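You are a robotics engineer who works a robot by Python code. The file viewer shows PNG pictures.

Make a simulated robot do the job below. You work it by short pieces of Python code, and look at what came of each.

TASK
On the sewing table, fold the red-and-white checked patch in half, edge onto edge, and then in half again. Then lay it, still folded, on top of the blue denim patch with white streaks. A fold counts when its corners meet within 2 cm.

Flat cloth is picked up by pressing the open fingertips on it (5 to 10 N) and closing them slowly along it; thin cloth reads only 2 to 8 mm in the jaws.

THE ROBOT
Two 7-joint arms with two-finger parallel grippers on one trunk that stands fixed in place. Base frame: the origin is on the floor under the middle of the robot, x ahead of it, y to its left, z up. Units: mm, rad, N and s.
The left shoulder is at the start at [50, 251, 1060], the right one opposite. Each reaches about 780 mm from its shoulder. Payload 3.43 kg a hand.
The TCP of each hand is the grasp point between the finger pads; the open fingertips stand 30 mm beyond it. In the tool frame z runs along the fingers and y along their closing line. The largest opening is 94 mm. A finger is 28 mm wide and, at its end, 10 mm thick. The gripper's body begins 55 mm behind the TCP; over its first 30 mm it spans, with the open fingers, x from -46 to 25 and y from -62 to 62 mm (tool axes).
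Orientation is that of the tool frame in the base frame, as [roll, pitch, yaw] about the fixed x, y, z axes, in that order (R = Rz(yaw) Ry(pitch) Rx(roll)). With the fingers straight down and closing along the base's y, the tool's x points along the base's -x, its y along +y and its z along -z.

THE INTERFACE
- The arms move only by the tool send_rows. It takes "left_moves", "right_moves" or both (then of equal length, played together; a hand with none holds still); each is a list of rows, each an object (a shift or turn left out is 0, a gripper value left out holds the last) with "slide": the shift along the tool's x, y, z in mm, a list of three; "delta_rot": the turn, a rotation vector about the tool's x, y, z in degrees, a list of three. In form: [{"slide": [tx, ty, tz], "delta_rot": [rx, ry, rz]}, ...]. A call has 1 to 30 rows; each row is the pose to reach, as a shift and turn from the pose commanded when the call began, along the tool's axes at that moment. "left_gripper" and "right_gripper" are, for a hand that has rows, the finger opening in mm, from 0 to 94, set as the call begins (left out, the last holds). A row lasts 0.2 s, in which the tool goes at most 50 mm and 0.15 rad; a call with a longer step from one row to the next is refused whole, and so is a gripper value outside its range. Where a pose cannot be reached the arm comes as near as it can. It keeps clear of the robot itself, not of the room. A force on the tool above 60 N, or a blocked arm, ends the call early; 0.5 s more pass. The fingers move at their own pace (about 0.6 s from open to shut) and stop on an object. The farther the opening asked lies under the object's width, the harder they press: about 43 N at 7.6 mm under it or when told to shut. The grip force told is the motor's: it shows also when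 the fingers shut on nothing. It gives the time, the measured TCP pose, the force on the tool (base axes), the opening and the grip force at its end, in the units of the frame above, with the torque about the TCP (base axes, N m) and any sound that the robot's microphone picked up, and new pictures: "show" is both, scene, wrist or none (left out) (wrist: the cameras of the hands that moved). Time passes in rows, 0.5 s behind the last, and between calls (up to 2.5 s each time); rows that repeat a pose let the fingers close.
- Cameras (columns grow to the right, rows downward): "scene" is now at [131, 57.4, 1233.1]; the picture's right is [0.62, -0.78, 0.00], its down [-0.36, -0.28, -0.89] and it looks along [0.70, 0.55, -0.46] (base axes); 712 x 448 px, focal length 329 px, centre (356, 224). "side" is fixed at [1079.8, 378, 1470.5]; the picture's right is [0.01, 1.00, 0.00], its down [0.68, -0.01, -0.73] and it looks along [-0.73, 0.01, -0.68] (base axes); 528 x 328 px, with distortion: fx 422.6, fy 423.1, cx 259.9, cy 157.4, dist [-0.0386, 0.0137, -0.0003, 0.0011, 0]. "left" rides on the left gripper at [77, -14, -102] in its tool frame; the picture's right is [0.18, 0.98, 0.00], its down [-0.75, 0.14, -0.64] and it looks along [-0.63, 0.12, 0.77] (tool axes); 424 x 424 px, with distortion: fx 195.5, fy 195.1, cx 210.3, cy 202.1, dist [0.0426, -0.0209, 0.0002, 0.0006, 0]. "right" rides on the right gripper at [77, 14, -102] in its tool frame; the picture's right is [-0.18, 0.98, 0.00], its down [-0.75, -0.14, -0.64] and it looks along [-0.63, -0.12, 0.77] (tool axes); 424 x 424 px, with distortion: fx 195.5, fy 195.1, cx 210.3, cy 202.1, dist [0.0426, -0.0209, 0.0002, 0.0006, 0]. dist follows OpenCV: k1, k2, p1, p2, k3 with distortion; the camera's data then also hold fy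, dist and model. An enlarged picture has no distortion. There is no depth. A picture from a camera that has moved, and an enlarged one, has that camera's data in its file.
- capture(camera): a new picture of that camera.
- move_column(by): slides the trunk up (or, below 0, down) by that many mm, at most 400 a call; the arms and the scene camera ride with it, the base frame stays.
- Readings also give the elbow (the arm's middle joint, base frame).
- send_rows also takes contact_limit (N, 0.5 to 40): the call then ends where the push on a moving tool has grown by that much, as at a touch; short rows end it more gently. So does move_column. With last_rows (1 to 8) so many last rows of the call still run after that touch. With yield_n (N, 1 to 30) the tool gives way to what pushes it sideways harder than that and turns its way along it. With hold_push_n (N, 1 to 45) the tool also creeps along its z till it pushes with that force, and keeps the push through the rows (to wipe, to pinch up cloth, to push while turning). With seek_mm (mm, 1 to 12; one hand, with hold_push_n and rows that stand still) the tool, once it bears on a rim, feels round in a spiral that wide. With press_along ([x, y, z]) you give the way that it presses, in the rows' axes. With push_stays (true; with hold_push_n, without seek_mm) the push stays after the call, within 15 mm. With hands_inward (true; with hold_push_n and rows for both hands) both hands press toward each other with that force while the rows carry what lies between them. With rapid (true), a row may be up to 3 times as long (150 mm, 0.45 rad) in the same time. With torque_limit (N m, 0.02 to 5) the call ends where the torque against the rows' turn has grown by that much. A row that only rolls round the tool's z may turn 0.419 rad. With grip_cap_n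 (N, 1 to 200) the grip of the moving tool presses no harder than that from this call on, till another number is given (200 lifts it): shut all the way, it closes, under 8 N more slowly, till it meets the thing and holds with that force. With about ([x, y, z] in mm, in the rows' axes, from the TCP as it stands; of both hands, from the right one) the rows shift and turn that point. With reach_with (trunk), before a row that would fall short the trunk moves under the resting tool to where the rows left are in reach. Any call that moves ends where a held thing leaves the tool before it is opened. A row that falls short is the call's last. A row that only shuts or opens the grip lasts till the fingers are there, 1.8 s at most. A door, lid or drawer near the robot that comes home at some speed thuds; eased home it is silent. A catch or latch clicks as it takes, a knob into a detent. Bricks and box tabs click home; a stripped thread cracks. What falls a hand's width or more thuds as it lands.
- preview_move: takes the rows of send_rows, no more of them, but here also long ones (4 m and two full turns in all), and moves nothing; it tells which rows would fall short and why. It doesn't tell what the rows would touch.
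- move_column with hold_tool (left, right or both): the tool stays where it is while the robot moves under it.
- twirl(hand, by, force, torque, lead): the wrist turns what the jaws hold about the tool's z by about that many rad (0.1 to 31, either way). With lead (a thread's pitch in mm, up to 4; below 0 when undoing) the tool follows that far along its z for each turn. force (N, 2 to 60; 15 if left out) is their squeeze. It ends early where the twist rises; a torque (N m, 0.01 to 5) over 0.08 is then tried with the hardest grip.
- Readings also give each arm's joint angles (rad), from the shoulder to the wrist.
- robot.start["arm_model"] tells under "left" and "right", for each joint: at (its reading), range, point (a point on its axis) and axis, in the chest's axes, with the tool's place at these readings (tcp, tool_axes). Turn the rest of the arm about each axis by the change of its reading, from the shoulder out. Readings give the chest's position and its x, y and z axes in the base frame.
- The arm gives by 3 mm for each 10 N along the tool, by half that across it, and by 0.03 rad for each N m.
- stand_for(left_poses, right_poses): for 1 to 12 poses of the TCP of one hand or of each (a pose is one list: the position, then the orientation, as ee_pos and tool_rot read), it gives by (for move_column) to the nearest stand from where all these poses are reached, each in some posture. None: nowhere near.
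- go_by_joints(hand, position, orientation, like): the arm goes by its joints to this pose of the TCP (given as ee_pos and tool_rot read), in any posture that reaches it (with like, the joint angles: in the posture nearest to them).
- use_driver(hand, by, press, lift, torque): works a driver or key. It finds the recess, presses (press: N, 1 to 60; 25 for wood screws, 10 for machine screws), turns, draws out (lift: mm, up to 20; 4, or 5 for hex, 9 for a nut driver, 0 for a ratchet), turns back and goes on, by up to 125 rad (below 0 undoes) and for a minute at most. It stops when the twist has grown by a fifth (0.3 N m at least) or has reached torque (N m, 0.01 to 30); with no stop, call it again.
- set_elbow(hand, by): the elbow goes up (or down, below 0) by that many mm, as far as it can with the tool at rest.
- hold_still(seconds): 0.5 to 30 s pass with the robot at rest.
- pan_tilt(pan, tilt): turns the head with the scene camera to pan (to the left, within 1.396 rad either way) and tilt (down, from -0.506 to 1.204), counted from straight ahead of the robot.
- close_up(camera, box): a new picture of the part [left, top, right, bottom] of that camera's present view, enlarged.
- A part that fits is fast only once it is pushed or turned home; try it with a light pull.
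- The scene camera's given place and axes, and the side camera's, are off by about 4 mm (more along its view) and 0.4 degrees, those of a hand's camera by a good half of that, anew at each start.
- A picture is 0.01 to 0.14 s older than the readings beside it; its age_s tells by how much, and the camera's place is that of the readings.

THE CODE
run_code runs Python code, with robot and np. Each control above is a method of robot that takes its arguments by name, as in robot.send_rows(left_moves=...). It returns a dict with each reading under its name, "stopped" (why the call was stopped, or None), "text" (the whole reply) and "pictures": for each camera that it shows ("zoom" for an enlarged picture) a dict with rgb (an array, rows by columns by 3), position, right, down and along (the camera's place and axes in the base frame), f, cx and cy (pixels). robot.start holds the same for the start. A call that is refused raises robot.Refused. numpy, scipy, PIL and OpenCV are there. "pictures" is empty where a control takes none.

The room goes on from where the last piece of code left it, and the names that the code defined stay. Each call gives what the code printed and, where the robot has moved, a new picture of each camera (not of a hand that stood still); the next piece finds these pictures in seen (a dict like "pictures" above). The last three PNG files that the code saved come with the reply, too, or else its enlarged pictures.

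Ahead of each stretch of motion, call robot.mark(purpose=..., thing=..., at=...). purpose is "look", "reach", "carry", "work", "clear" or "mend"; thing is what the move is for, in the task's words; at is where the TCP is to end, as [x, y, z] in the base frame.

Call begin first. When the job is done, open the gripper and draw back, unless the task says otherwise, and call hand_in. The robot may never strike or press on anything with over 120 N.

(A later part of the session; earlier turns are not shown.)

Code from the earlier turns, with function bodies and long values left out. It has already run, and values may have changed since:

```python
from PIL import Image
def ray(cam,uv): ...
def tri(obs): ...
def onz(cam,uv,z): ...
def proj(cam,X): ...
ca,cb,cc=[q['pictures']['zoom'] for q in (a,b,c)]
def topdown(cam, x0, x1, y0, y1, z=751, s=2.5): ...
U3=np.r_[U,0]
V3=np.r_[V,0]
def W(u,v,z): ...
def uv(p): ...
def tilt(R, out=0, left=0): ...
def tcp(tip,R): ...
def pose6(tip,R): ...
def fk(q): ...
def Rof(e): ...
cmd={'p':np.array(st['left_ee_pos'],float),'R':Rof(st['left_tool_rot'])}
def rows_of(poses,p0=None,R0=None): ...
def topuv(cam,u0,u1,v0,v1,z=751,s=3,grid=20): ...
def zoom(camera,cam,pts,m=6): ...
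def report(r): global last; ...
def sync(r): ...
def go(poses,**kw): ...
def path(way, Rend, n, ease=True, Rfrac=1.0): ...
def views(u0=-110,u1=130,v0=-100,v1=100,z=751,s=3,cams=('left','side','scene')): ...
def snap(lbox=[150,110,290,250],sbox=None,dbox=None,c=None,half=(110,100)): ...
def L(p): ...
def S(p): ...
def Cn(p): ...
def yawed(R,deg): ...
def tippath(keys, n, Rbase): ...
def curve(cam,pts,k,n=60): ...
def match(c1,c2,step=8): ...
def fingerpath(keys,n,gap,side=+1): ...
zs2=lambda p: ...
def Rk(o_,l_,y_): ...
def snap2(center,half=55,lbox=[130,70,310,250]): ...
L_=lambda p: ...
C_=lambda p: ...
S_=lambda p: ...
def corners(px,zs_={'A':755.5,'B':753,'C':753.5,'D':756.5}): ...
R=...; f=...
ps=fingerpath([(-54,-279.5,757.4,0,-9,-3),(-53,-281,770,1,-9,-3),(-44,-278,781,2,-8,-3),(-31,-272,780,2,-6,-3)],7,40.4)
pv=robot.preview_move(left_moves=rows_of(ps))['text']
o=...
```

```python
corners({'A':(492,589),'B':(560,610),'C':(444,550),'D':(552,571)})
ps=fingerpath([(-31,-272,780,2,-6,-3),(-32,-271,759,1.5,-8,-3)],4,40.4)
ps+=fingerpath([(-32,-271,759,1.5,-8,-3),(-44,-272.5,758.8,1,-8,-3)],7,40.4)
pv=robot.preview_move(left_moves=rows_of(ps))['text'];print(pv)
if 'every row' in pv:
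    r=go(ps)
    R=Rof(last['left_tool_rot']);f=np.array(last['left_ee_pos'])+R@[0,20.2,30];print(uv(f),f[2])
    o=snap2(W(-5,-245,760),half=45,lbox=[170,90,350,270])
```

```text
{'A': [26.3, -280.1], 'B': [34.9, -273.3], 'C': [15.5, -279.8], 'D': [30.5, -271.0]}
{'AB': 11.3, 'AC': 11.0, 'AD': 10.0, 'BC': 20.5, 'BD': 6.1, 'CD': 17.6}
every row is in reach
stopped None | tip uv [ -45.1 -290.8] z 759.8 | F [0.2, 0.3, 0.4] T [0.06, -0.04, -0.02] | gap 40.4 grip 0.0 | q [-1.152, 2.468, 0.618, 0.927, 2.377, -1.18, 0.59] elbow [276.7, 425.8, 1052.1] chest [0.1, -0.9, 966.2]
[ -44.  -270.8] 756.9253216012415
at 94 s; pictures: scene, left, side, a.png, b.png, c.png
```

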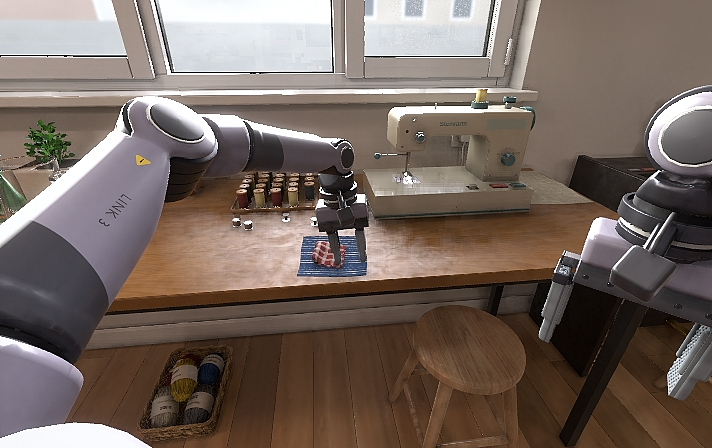

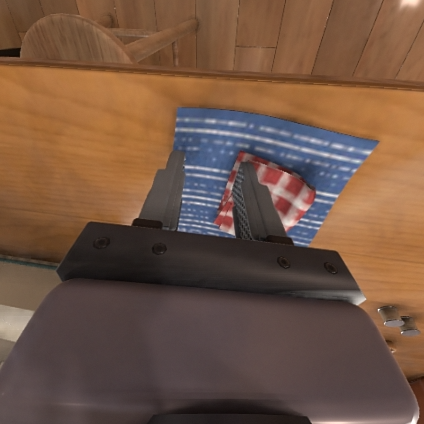

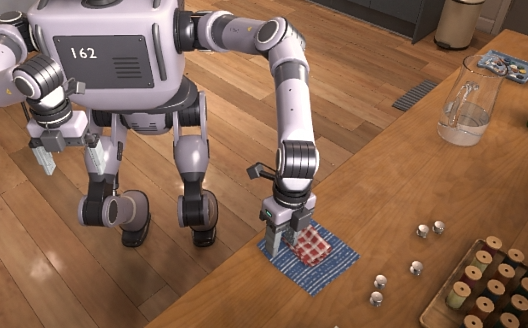

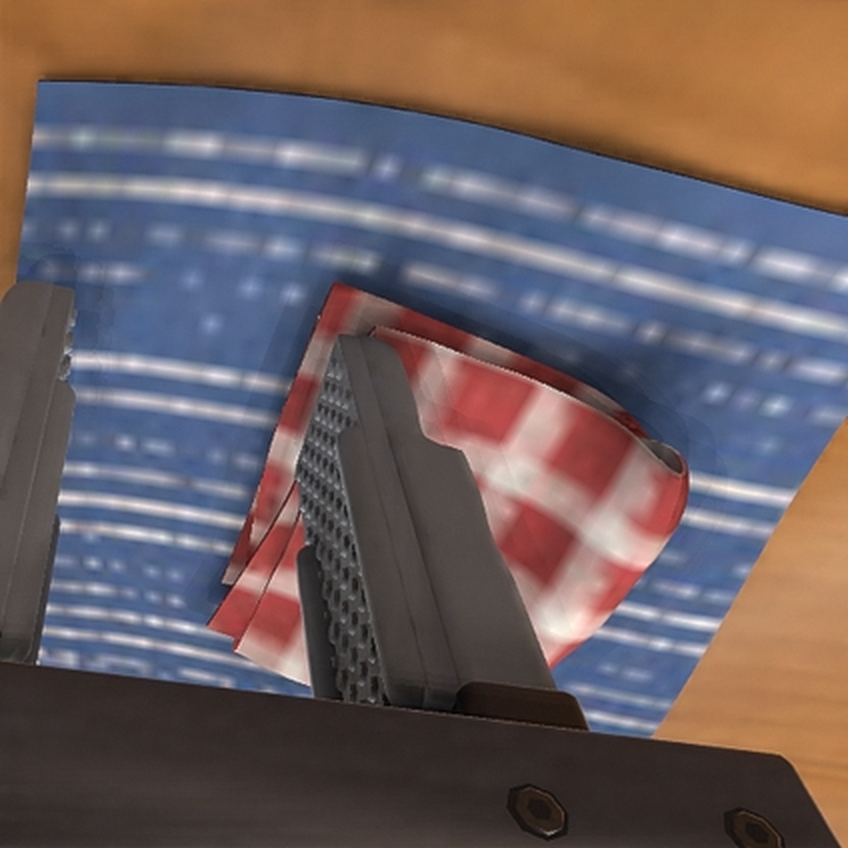

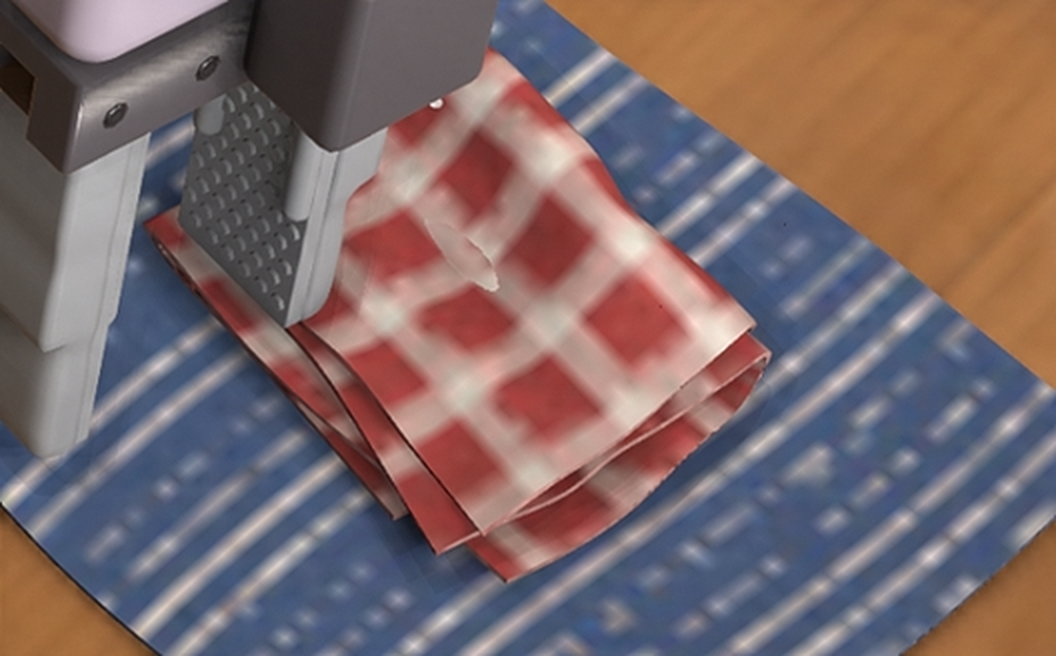

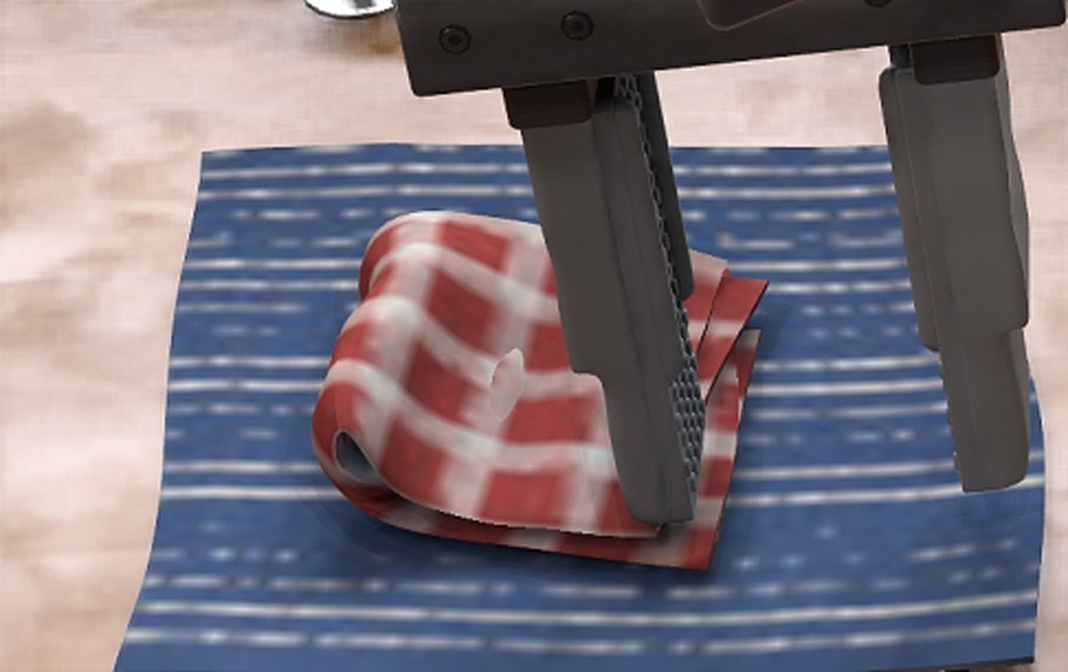

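```python
corners({'A':(436,555),'B':(505,583),'C':(394,520),'D':(483,535)})
zS=robot.close_up(camera='side',box=[245,200,375,305])['pictures']['zoom']
Image.fromarray(np.hstack([topuv(zS,-105,95,-340,-165,z=751.5,s=4,grid=20),topuv(cb,-105,95,-340,-165,z=751.5,s=4,grid=20)])).save('a.png')
Image.fromarray(topuv(o['side'],-75,45,-300,-190,z=754,s=7,grid=10)).save('b.png')
```

```text
{'A': [16.2, -282.5], 'B': [25.8, -276.4], 'C': [6.4, -282.0], 'D': [18.8, -274.7]}
{'AB': 11.7, 'AC': 10.0, 'AD': 8.3, 'BC': 20.2, 'BD': 8.1, 'CD': 14.7}
at 94 s; pictures: a.png, b.png
```

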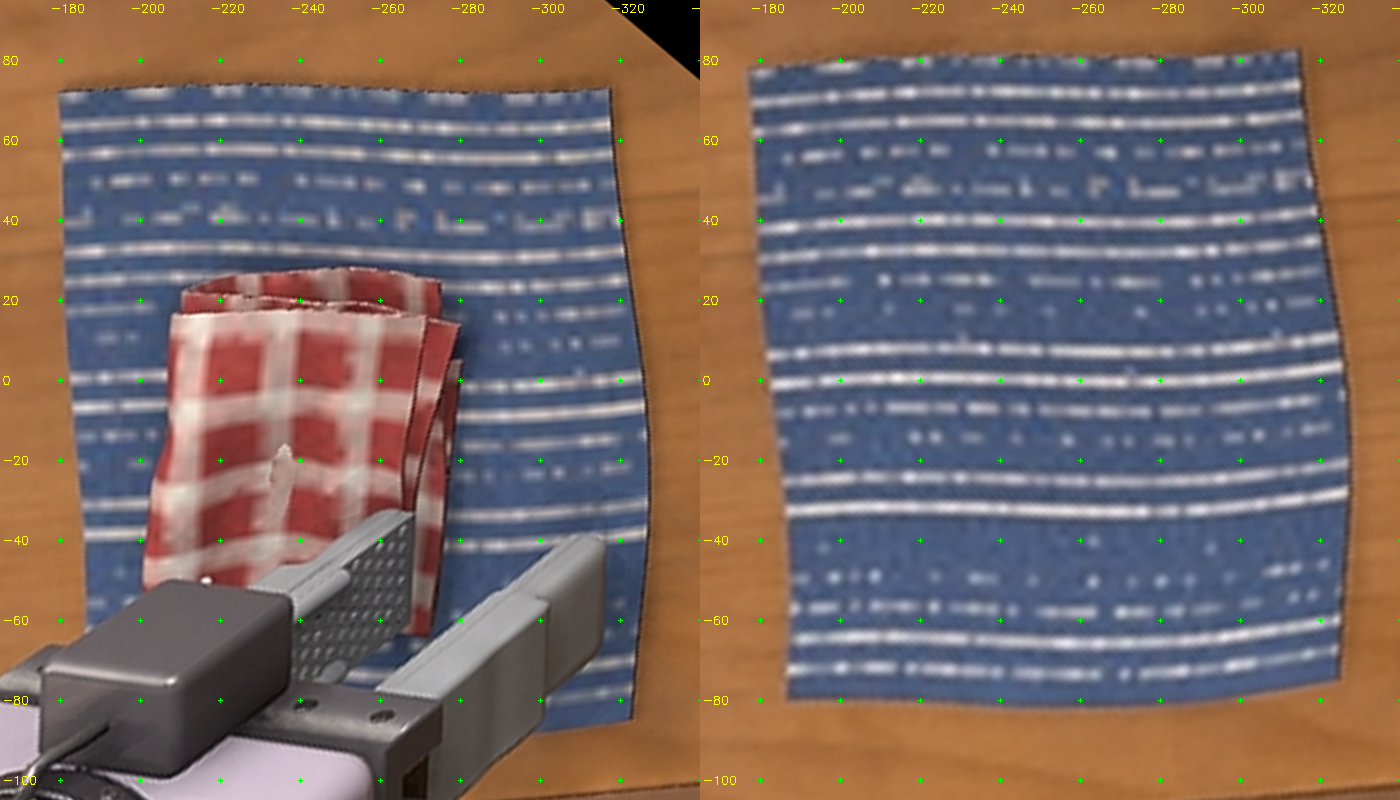

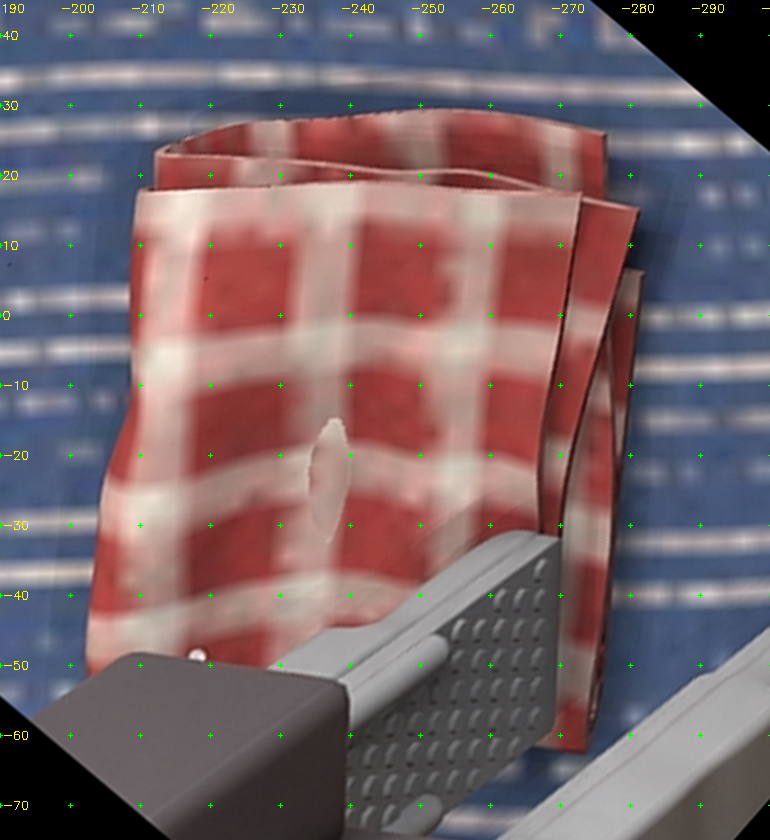

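```python
sync(last)
Rs=Rk(24,-2.2,-30);gs=14
def at_edge(P,R,g):   # TCP for the right finger's low edge centre at P
    return np.array(P)-R@np.array([14,-g/2-5,30])
P2=W(24.5,-268,752.4)
hov=at_edge(P2-16*Rs[:,2],Rs,gs)
robot.mark(purpose='mend',thing='protruding corner of the checked patch',at=[float(x) for x in at_edge(P2,Rs,gs)])
up=[(cmd['p']+[0,0,10],cmd['R']),(cmd['p']+[0,0,22]+2*V3,cmd['R'])]
save=dict(cmd);cmd['p'],cmd['R']=up[-1]
ps=path([cmd['p']+[0,0,25],hov-35*Rs[:,2]+[0,0,10],hov],Rs,12)
cmd.update(save)
pv=robot.preview_move(left_moves=rows_of(up+ps+[(at_edge(P2,Rs,gs),Rs)]))['text'];print(pv)
if 'every row' in pv:
    r=go(up);r=go(ps,left_gripper=gs)
    o=snap2(W(-5,-245,760),half=45,lbox=[150,90,290,230])
```

```text
every row is in reach
stopped None | tip uv [ -42.8 -289.9] z 782.9 | F [0.4, -0.1, 0.5] T [-0.02, 0.01, -0.01] | gap 40.4 grip 0.0 | q [-1.112, 2.468, 0.62, 0.916, 2.375, -1.23, 0.588] elbow [272.6, 426.9, 1057.6] chest [0.1, -0.9, 966.1]
stopped None | tip uv [  36.9 -262. ] z 773.0 | F [0.0, -0.4, 0.3] T [0.03, 0.02, 0.01] | gap 15.7 grip 0.0 | q [-1.14, 2.337, 0.656, 0.962, 2.166, -0.871, 0.115] elbow [252.4, 458.7, 1041.7] chest [0.1, -0.9, 966.1]
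at 98 s; pictures: scene, left, side, a.png, b.png, c.png
```

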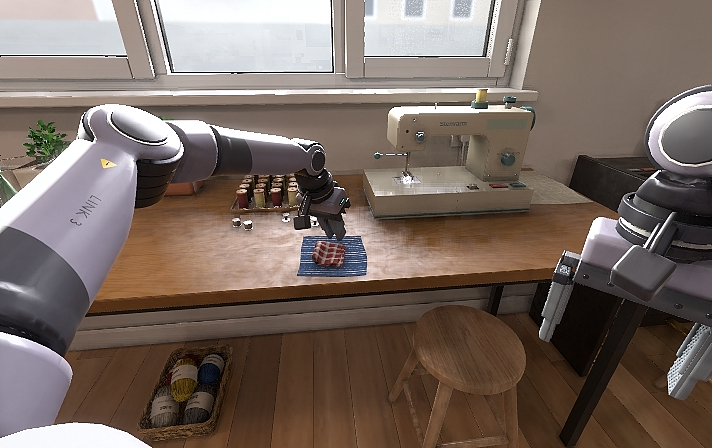

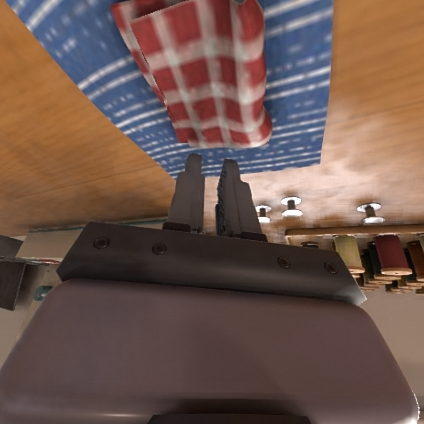

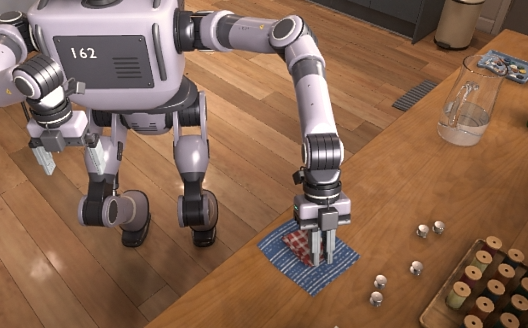

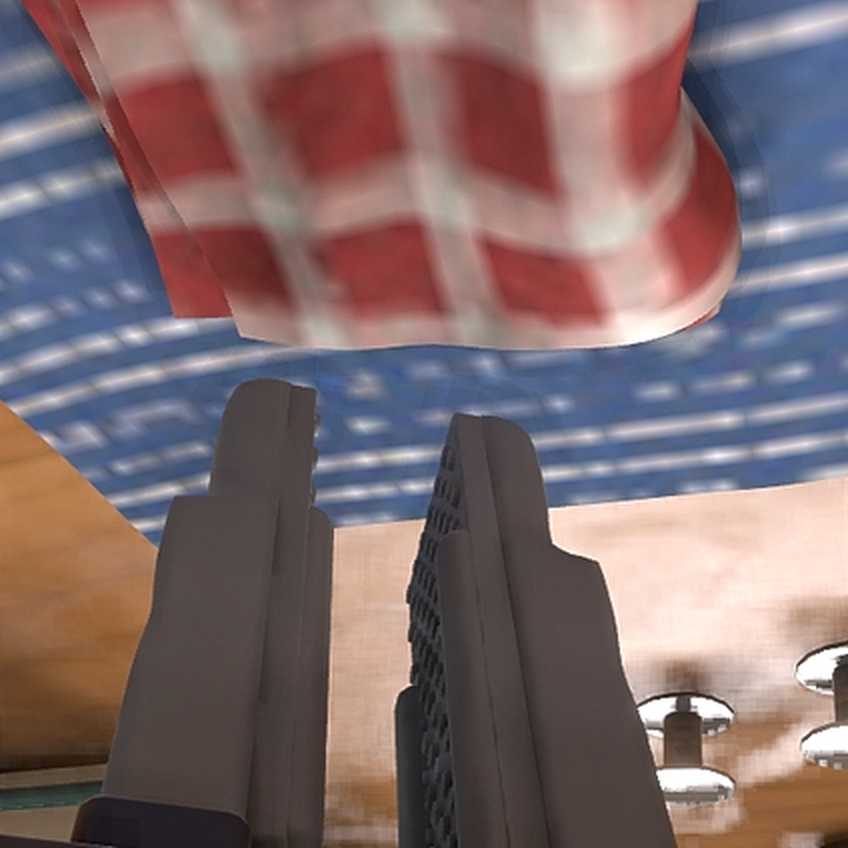

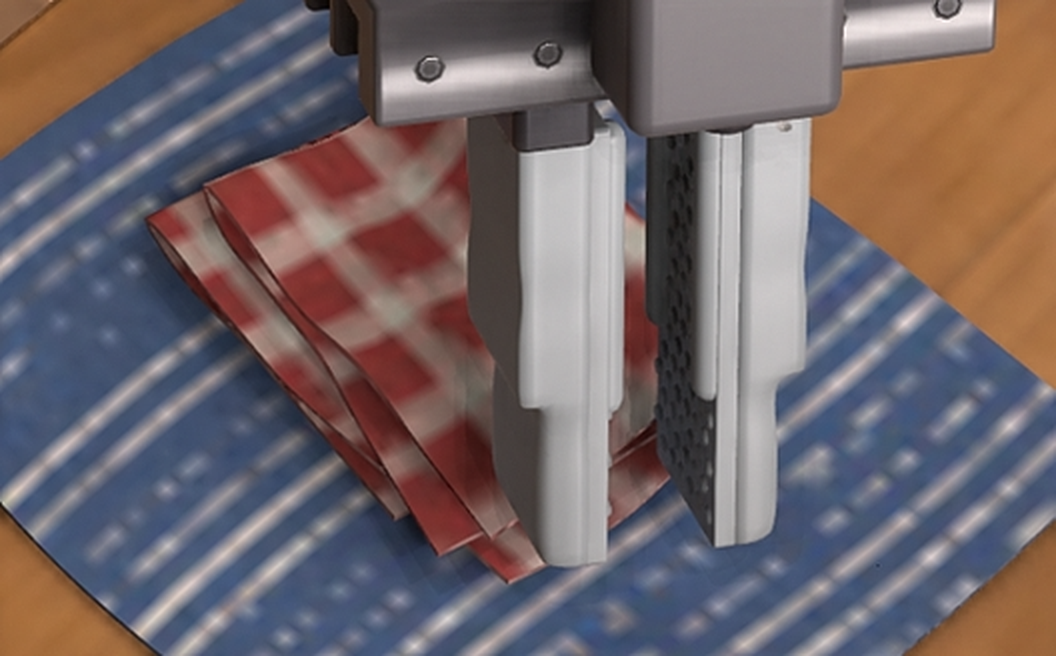

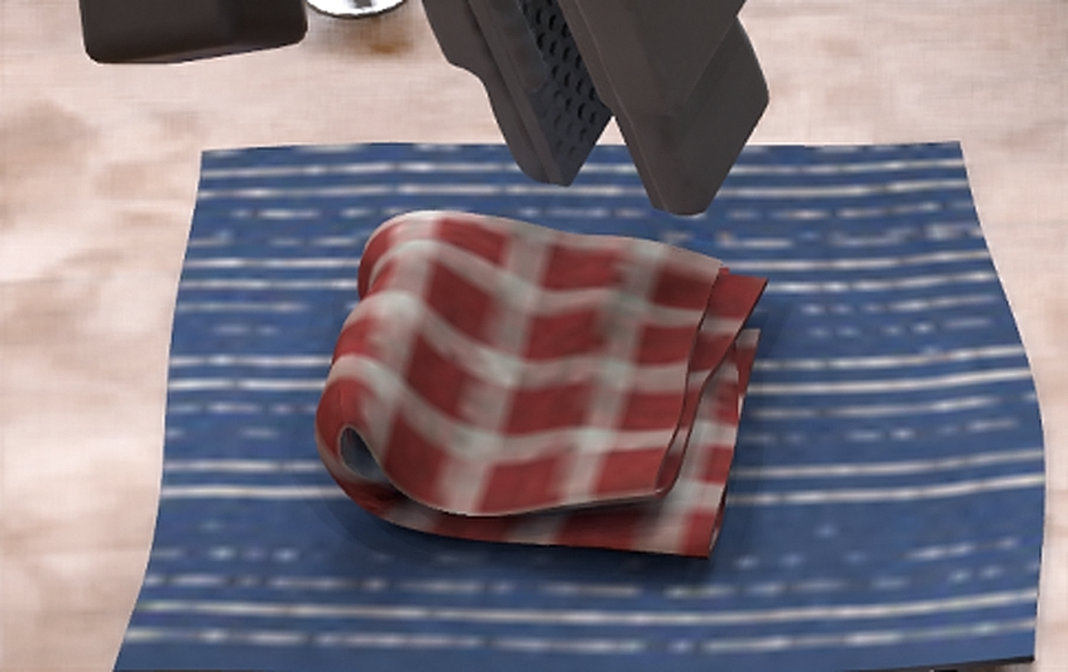

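```python
cs_=o['side']
R=Rof(last['left_tool_rot']);p=np.array(last['left_ee_pos']);g=last['left_finger_gap']
for y_ in (-g/2,g/2):
    X=p+R@[-14,y_,30];print('far corner',uv(X),X[2].round(1),proj(cs_,X)*2)
for y_ in (-g/2-10,-g/2,g/2,g/2+10):
    X=p+R@[14,y_,30];X2=X+R[:,2]*(X[2]-752.4)/-R[2,2];print('low edge',uv(X),X[2].round(1),'lands',uv(X2),proj(cs_,X2)*2)
corners({'A':(439,556),'B':(507,584),'C':(395,520),'D':(487,538)})
print(np.degrees(np.arcsin(R[2,1])), cmd['p']-p)
```

```text
far corner [  44.2 -274.9] 779.1 [[611.3 564.3]]
far corner [  52.  -261.3] 778.5 [[709.3 550.4]]
low edge [  16.9 -271.3] 768.0 lands [  22.6 -275.3] [[495.2 569.6]]
low edge [  21.8 -262.7] 767.6 lands [  27.4 -266.6] [[555.7 558.8]]
low edge [  29.6 -249. ] 767.0 lands [  35.  -252.8] [[650.2 541.8]]
low edge [  34.5 -240.4] 766.6 lands [  39.8 -244. ] [[710.1 531.1]]
{'A': [16.6, -282.2], 'B': [26.2, -276.3], 'C': [6.5, -281.9], 'D': [19.6, -274.6]}
{'AB': 11.5, 'AC': 10.3, 'AD': 8.3, 'BC': 20.5, 'BD': 7.7, 'CD': 15.3}
-2.227174595797403 [-1.6  1.2 -0.8]
at 98 s; pictures: none, as the robot has not moved
```

```python
sync(last);R=cmd['R'];p0=cmd['p'].copy();off=-0.2*U3+3.5*V3
ps=[(p0+off+d*R[:,2],R) for d in (8,12,15,17,19,21)]
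r=go(ps,contact_limit=2)
r=robot.send_rows(left_moves=[{'slide':[0,0,0]}]*4,hold_push_n=5,push_stays=True);sync(r);report(r);print(r.get('left_mean force'))
R=Rof(last['left_tool_rot']);p=np.array(last['left_ee_pos'])
for y_ in (-g/2-10,-g/2,g/2,g/2+10):
    X=p+R@[14,y_,30];print('low edge',uv(X),X[2].round(1))
o=snap2(W(-5,-245,760),half=45,lbox=[150,90,290,230])
```

```text
stopped stopped in row 6 (left hand): the force on the tool changed by as much as was asked; the commanded pose now lies on the row's line, as far along as the tool got | tip uv [  44.4 -262.1] z 757.6 | F [0.8, 0.4, 0.3] T [0.0, -0.02, 0.0] | gap 14.6 grip 0.0 | q [-1.159, 2.398, 0.532, 0.904, 2.337, -0.813, 0.033] elbow [263.0, 443.1, 1039.4] chest [0.1, -0.9, 965.9]
stopped None | tip uv [  44.1 -261.8] z 758.2 | F [-1.1, -0.2, 6.0] T [-0.01, 0.03, 0.01] | gap 14.6 grip 0.1 | q [-1.166, 2.4, 0.538, 0.895, 2.34, -0.813, 0.028] elbow [266.1, 442.9, 1040.5] chest [-0.3, -1.2, 965.9]
[-0.77, -0.25, 3.78]
low edge [  24.  -271.2] 753.2
low edge [  29.  -262.5] 752.8
low edge [  36.7 -248.9] 752.2
low edge [  41.7 -240.2] 751.8
at 101 s; pictures: scene, left, side, a.png, b.png, c.png
```

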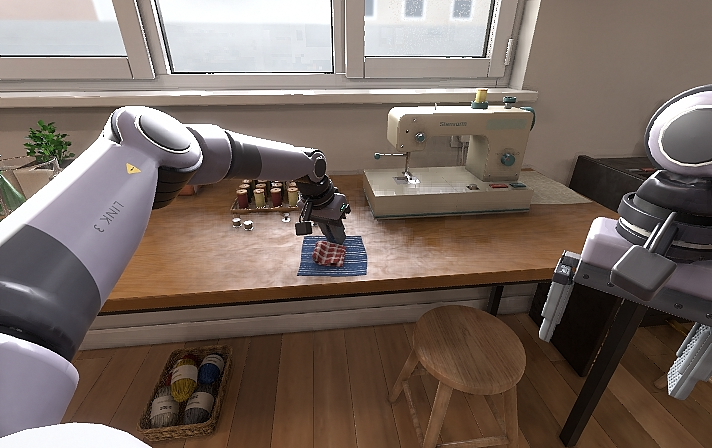

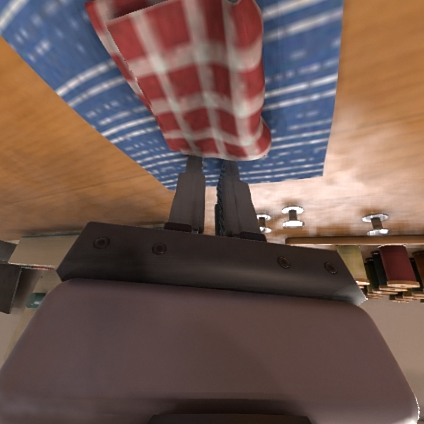

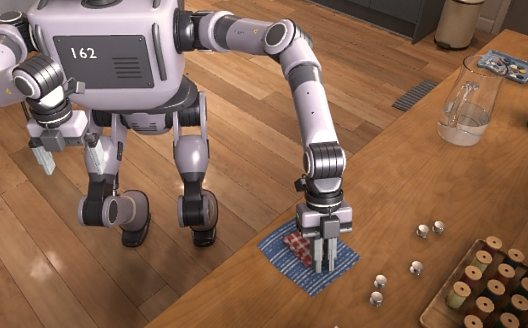

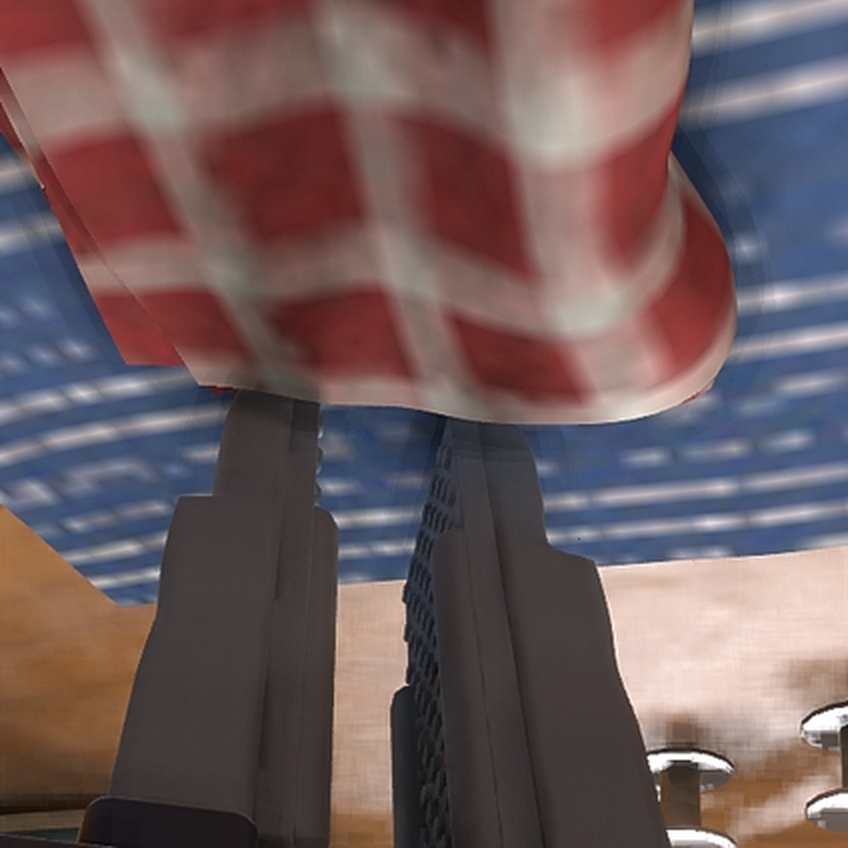

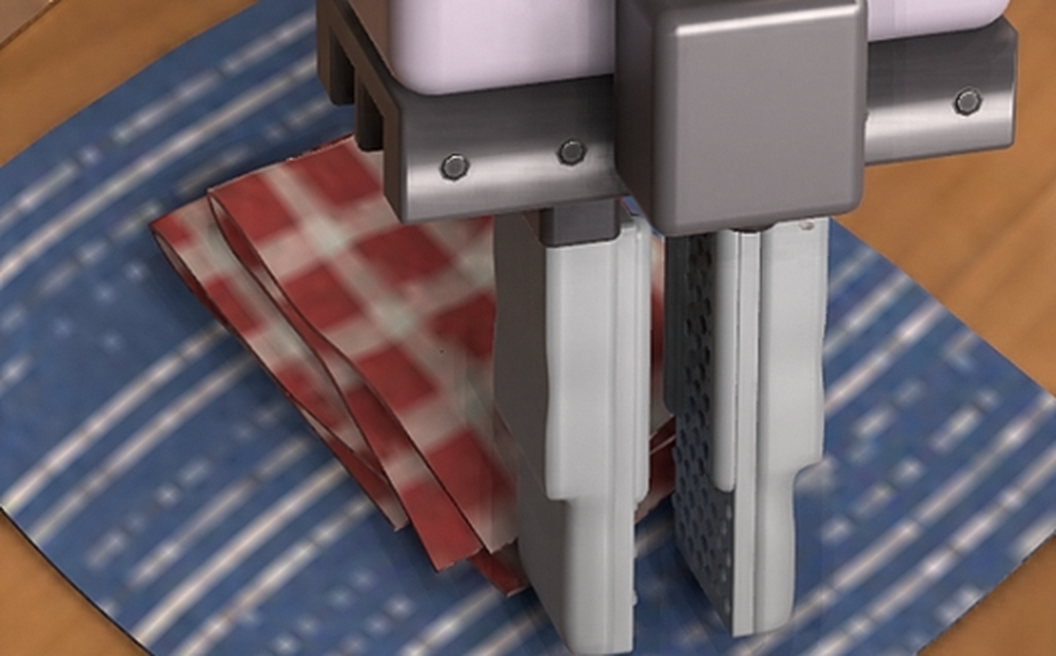

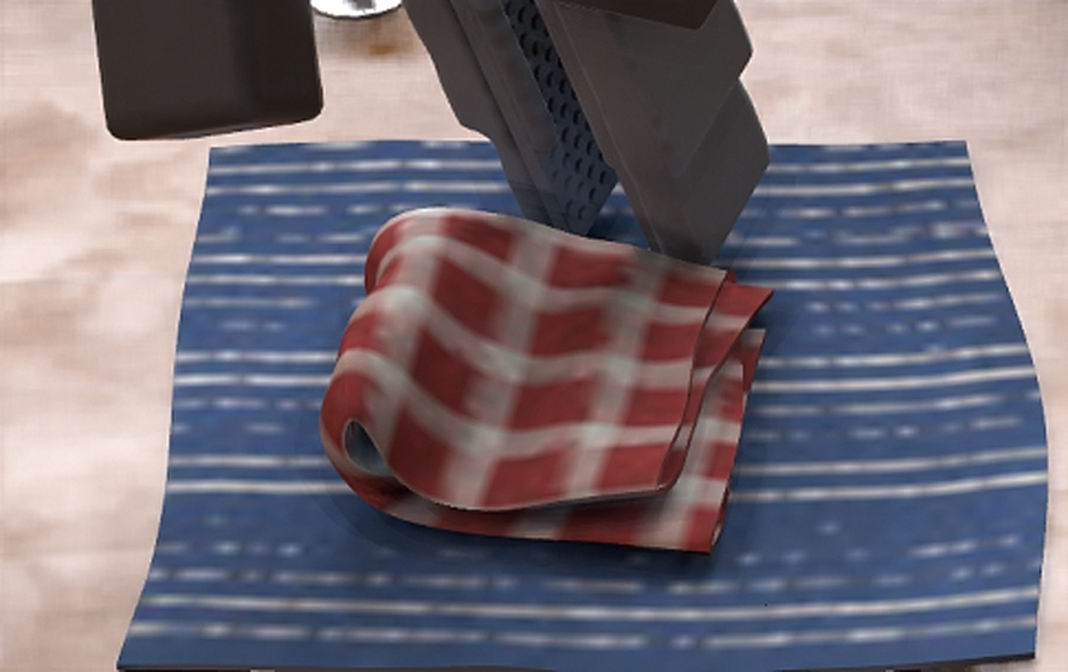

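```python
r=robot.send_rows(left_moves=[{'slide':[0,0,0]}]*3,hold_push_n=5,push_stays=True,left_gripper=26);sync(r);report(r)
o=snap2(W(-5,-245,760),half=45,lbox=[150,90,290,230])
```

```text
stopped None | tip uv [  44.  -262.2] z 758.3 | F [0.3, 0.0, 4.9] T [0.01, 0.02, 0.01] | gap 26.3 grip 0.1 | q [-1.164, 2.403, 0.532, 0.897, 2.335, -0.813, 0.037] elbow [263.7, 446.3, 1039.6] chest [-0.3, -1.2, 965.9]
at 102 s; pictures: scene, left, side, a.png, b.png, c.png
```

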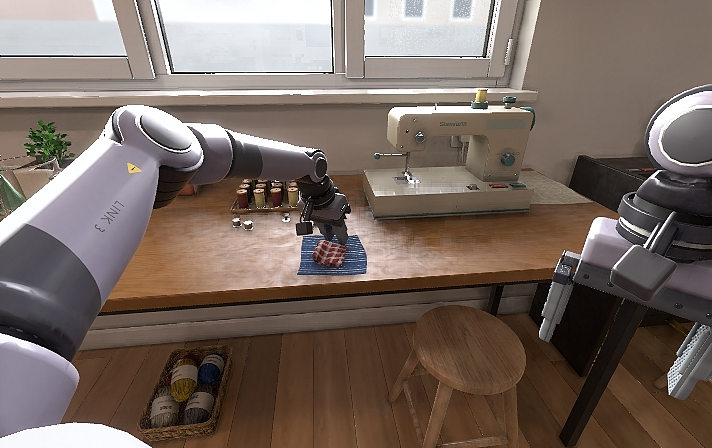

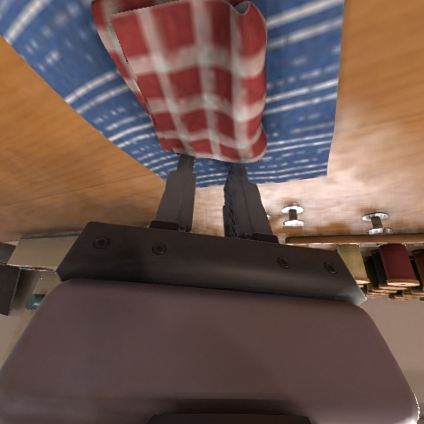

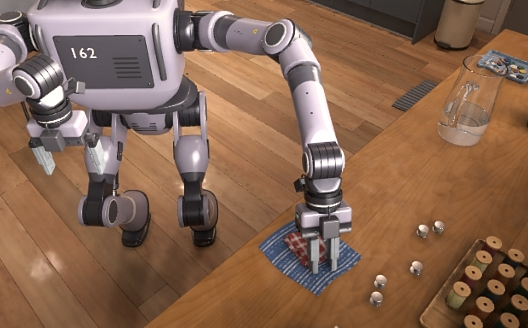

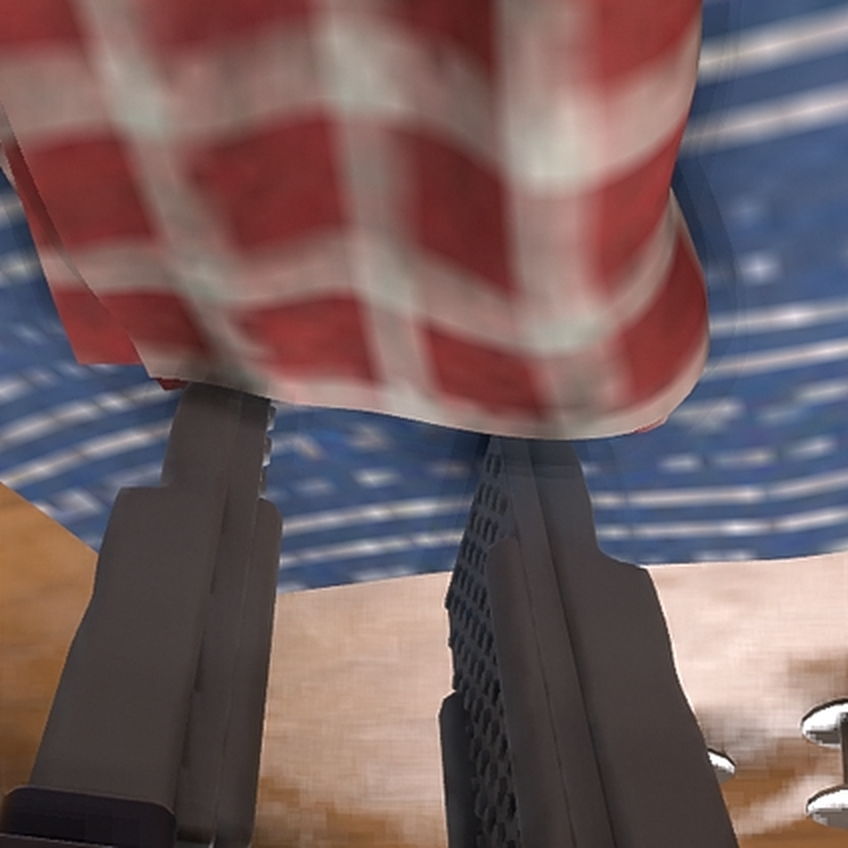

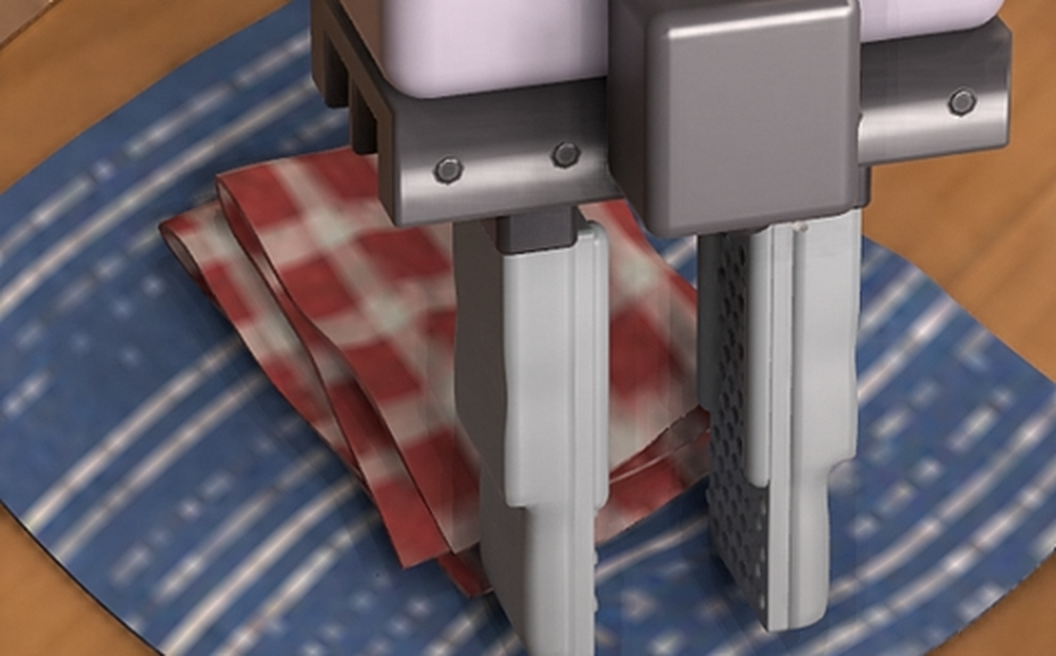

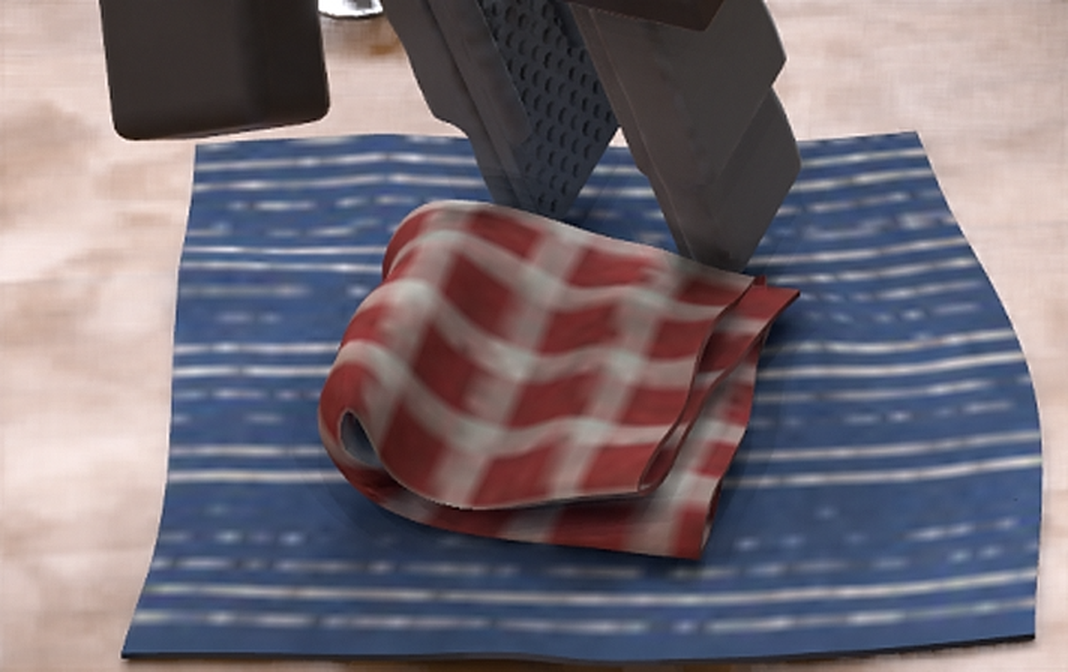

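```python
sync(last);R=cmd['R'];p0=cmd['p']+1.5*R[:,2];cmd['p']=p0
robot.mark(purpose='clear',thing='twice-folded checked patch',at=[float(x) for x in p0+[0,0,48]])
ps=[(p0+[0,0,d]-e*R[:,2],R) for d,e in ((4,0),(12,1),(24,3),(36,6),(42,8))]
pv=robot.preview_move(left_moves=rows_of(ps))['text'];print(pv)
if 'every row' in pv:
    r=go(ps)
    o=snap2(W(-15,-245,760),half=45,lbox=[110,20,290,200])
```

```text
every row is in reach
stopped None | tip uv [  40.4 -261.1] z 804.3 | F [-0.4, -0.5, 0.0] T [-0.01, -0.02, 0.02] | gap 26.3 grip 0.0 | q [-1.059, 2.4, 0.527, 0.909, 2.314, -0.909, 0.047] elbow [256.4, 441.5, 1060.8] chest [0.1, -0.9, 965.9]
at 103 s; pictures: scene, left, side, a.png, b.png, c.png
```

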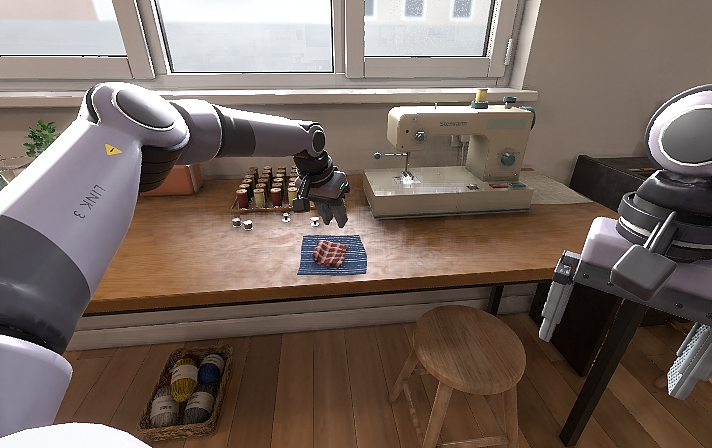

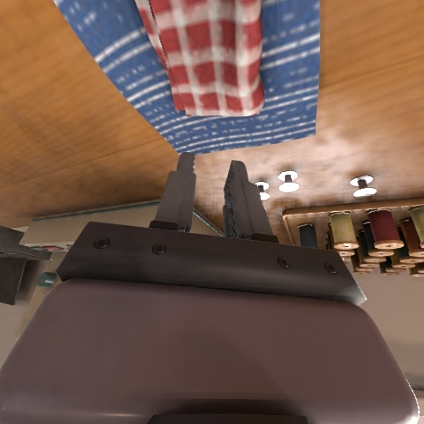

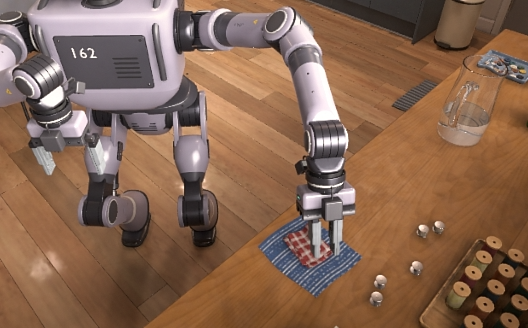

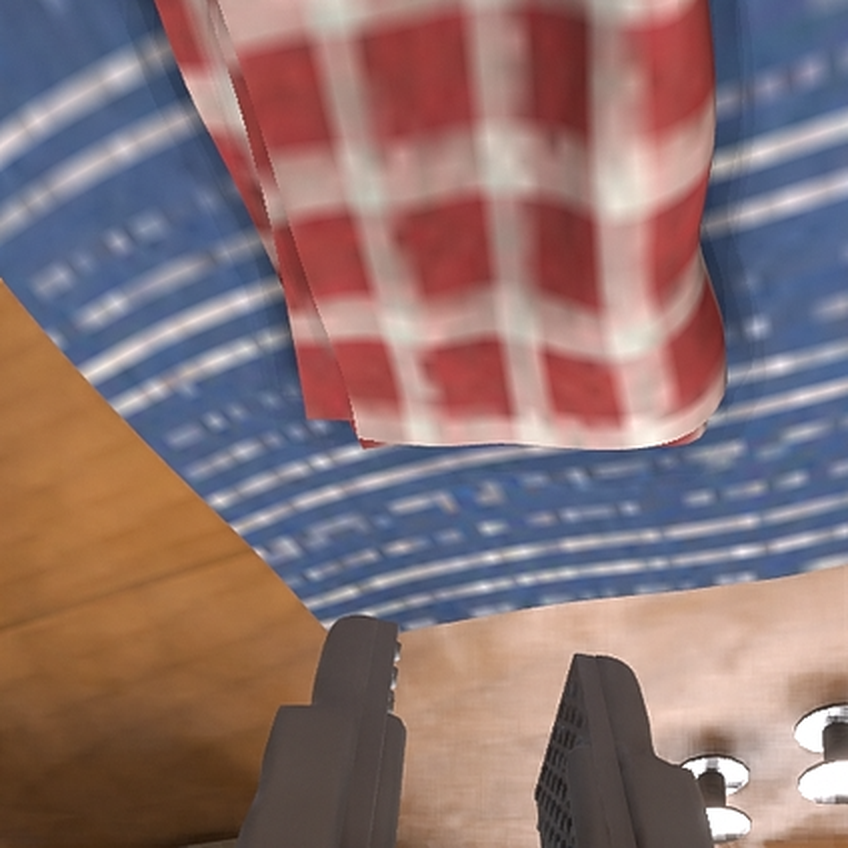

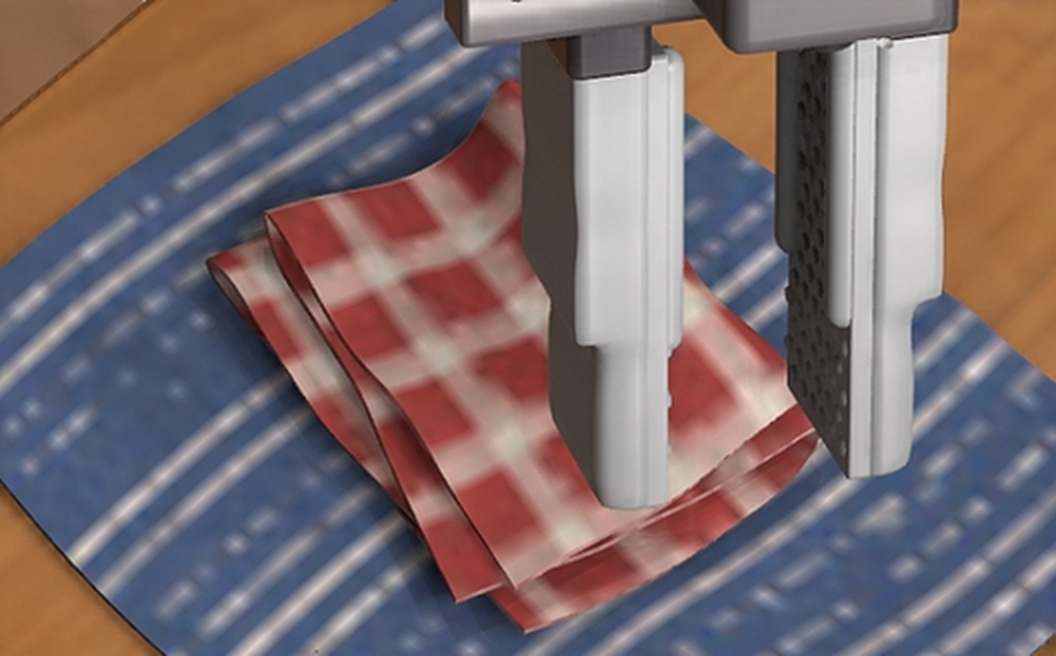

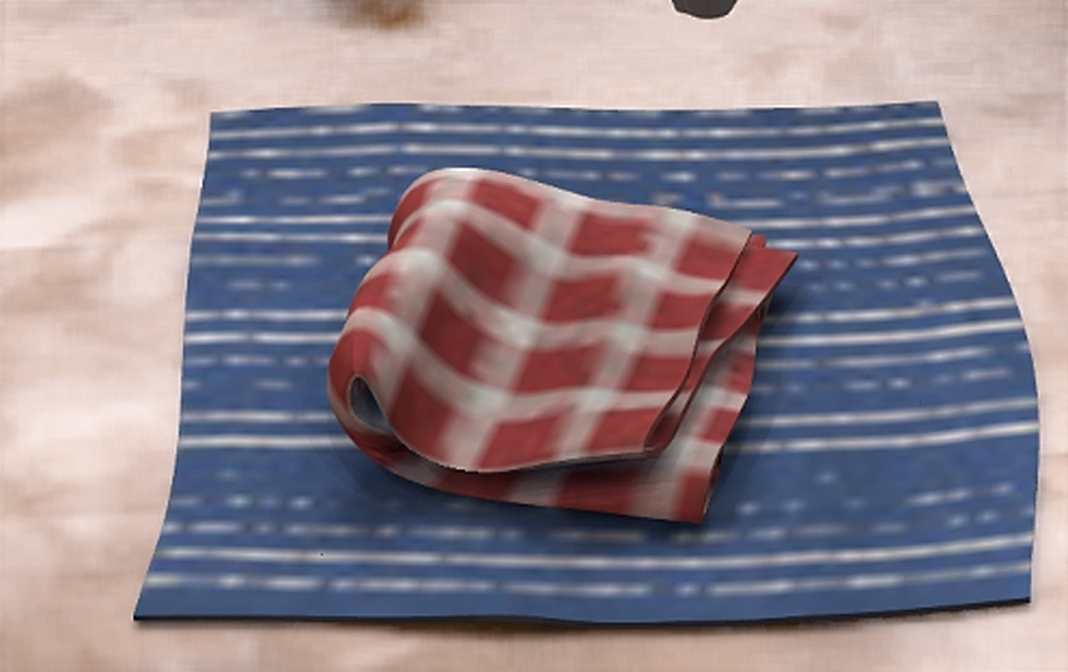

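```python
cl,cs_,cc_=o['left'],o['side'],o['scene']
L_=lambda p:L((p[0],p[1]-15)); C_=lambda p:Cn((p[0]+12,p[1]-9)); S_=lambda p:S((p[0],p[1]+2))
Q={}
for n,ob in {'E':[C_((648,450)),S_((266,214))],'creaseR':[C_((703,515)),S_((206,264))],'A':[S_((456,603)),C_((798,252))],'B':[S_((525,633)),C_((765,237))],'D':[S_((513,586)),C_((752,230))],'bendtop':[S_((510,80)),C_((357,375))],'L2hump':[S_((305,397)),C_((750,390))]}.items():
    X,e=tri(ob);Q[n]=X;print(n,uv(X),X[2].round(1),e)
corners({'A':(456,603),'B':(525,633),'D':(513,586)})
zS=robot.close_up(camera='side',box=[245,200,375,305])['pictures']['zoom']
Image.fromarray(np.hstack([topuv(zS,-105,95,-340,-165,z=751.5,s=4,grid=20),topuv(cb,-105,95,-340,-165,z=751.5,s=4,grid=20)])).save('a.png')
zS2=robot.close_up(camera='side',box=[280,232,314,272])['pictures']['zoom']
Image.fromarray(zS2['rgb']).resize((1056,656),Image.LANCZOS).save('b.png')
zC=robot.close_up(camera='scene',box=[330,240,356,270])['pictures']['zoom']
im=np.clip((zC['rgb']/255.)**0.6*255,0,255).astype(np.uint8)
Image.fromarray(im).resize((1068,672),Image.LANCZOS).save('c.png')
```

```text
E [ -56.3 -264.1] 763.4 [1.0, 1.0]
creaseR [ -60.4 -273. ] 753.5 [0.6, 0.6]
A [  14.9 -288.6] 756.7 [0.6, 0.6]
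B [  24.7 -282.7] 754.0 [0.6, 0.6]
D [  19.4 -280.5] 758.6 [0.6, 0.6]
bendtop [ -45.9 -217.7] 771.4 [0.7, 0.7]
L2hump [ -28.8 -280.3] 756.6 [0.7, 0.7]
{'A': [14.5, -287.3], 'B': [24.4, -281.6], 'D': [18.5, -278.8]}
{'AB': 11.7, 'AD': 9.5, 'BD': 7.4}
at 103 s; pictures: a.png, b.png, c.png
```

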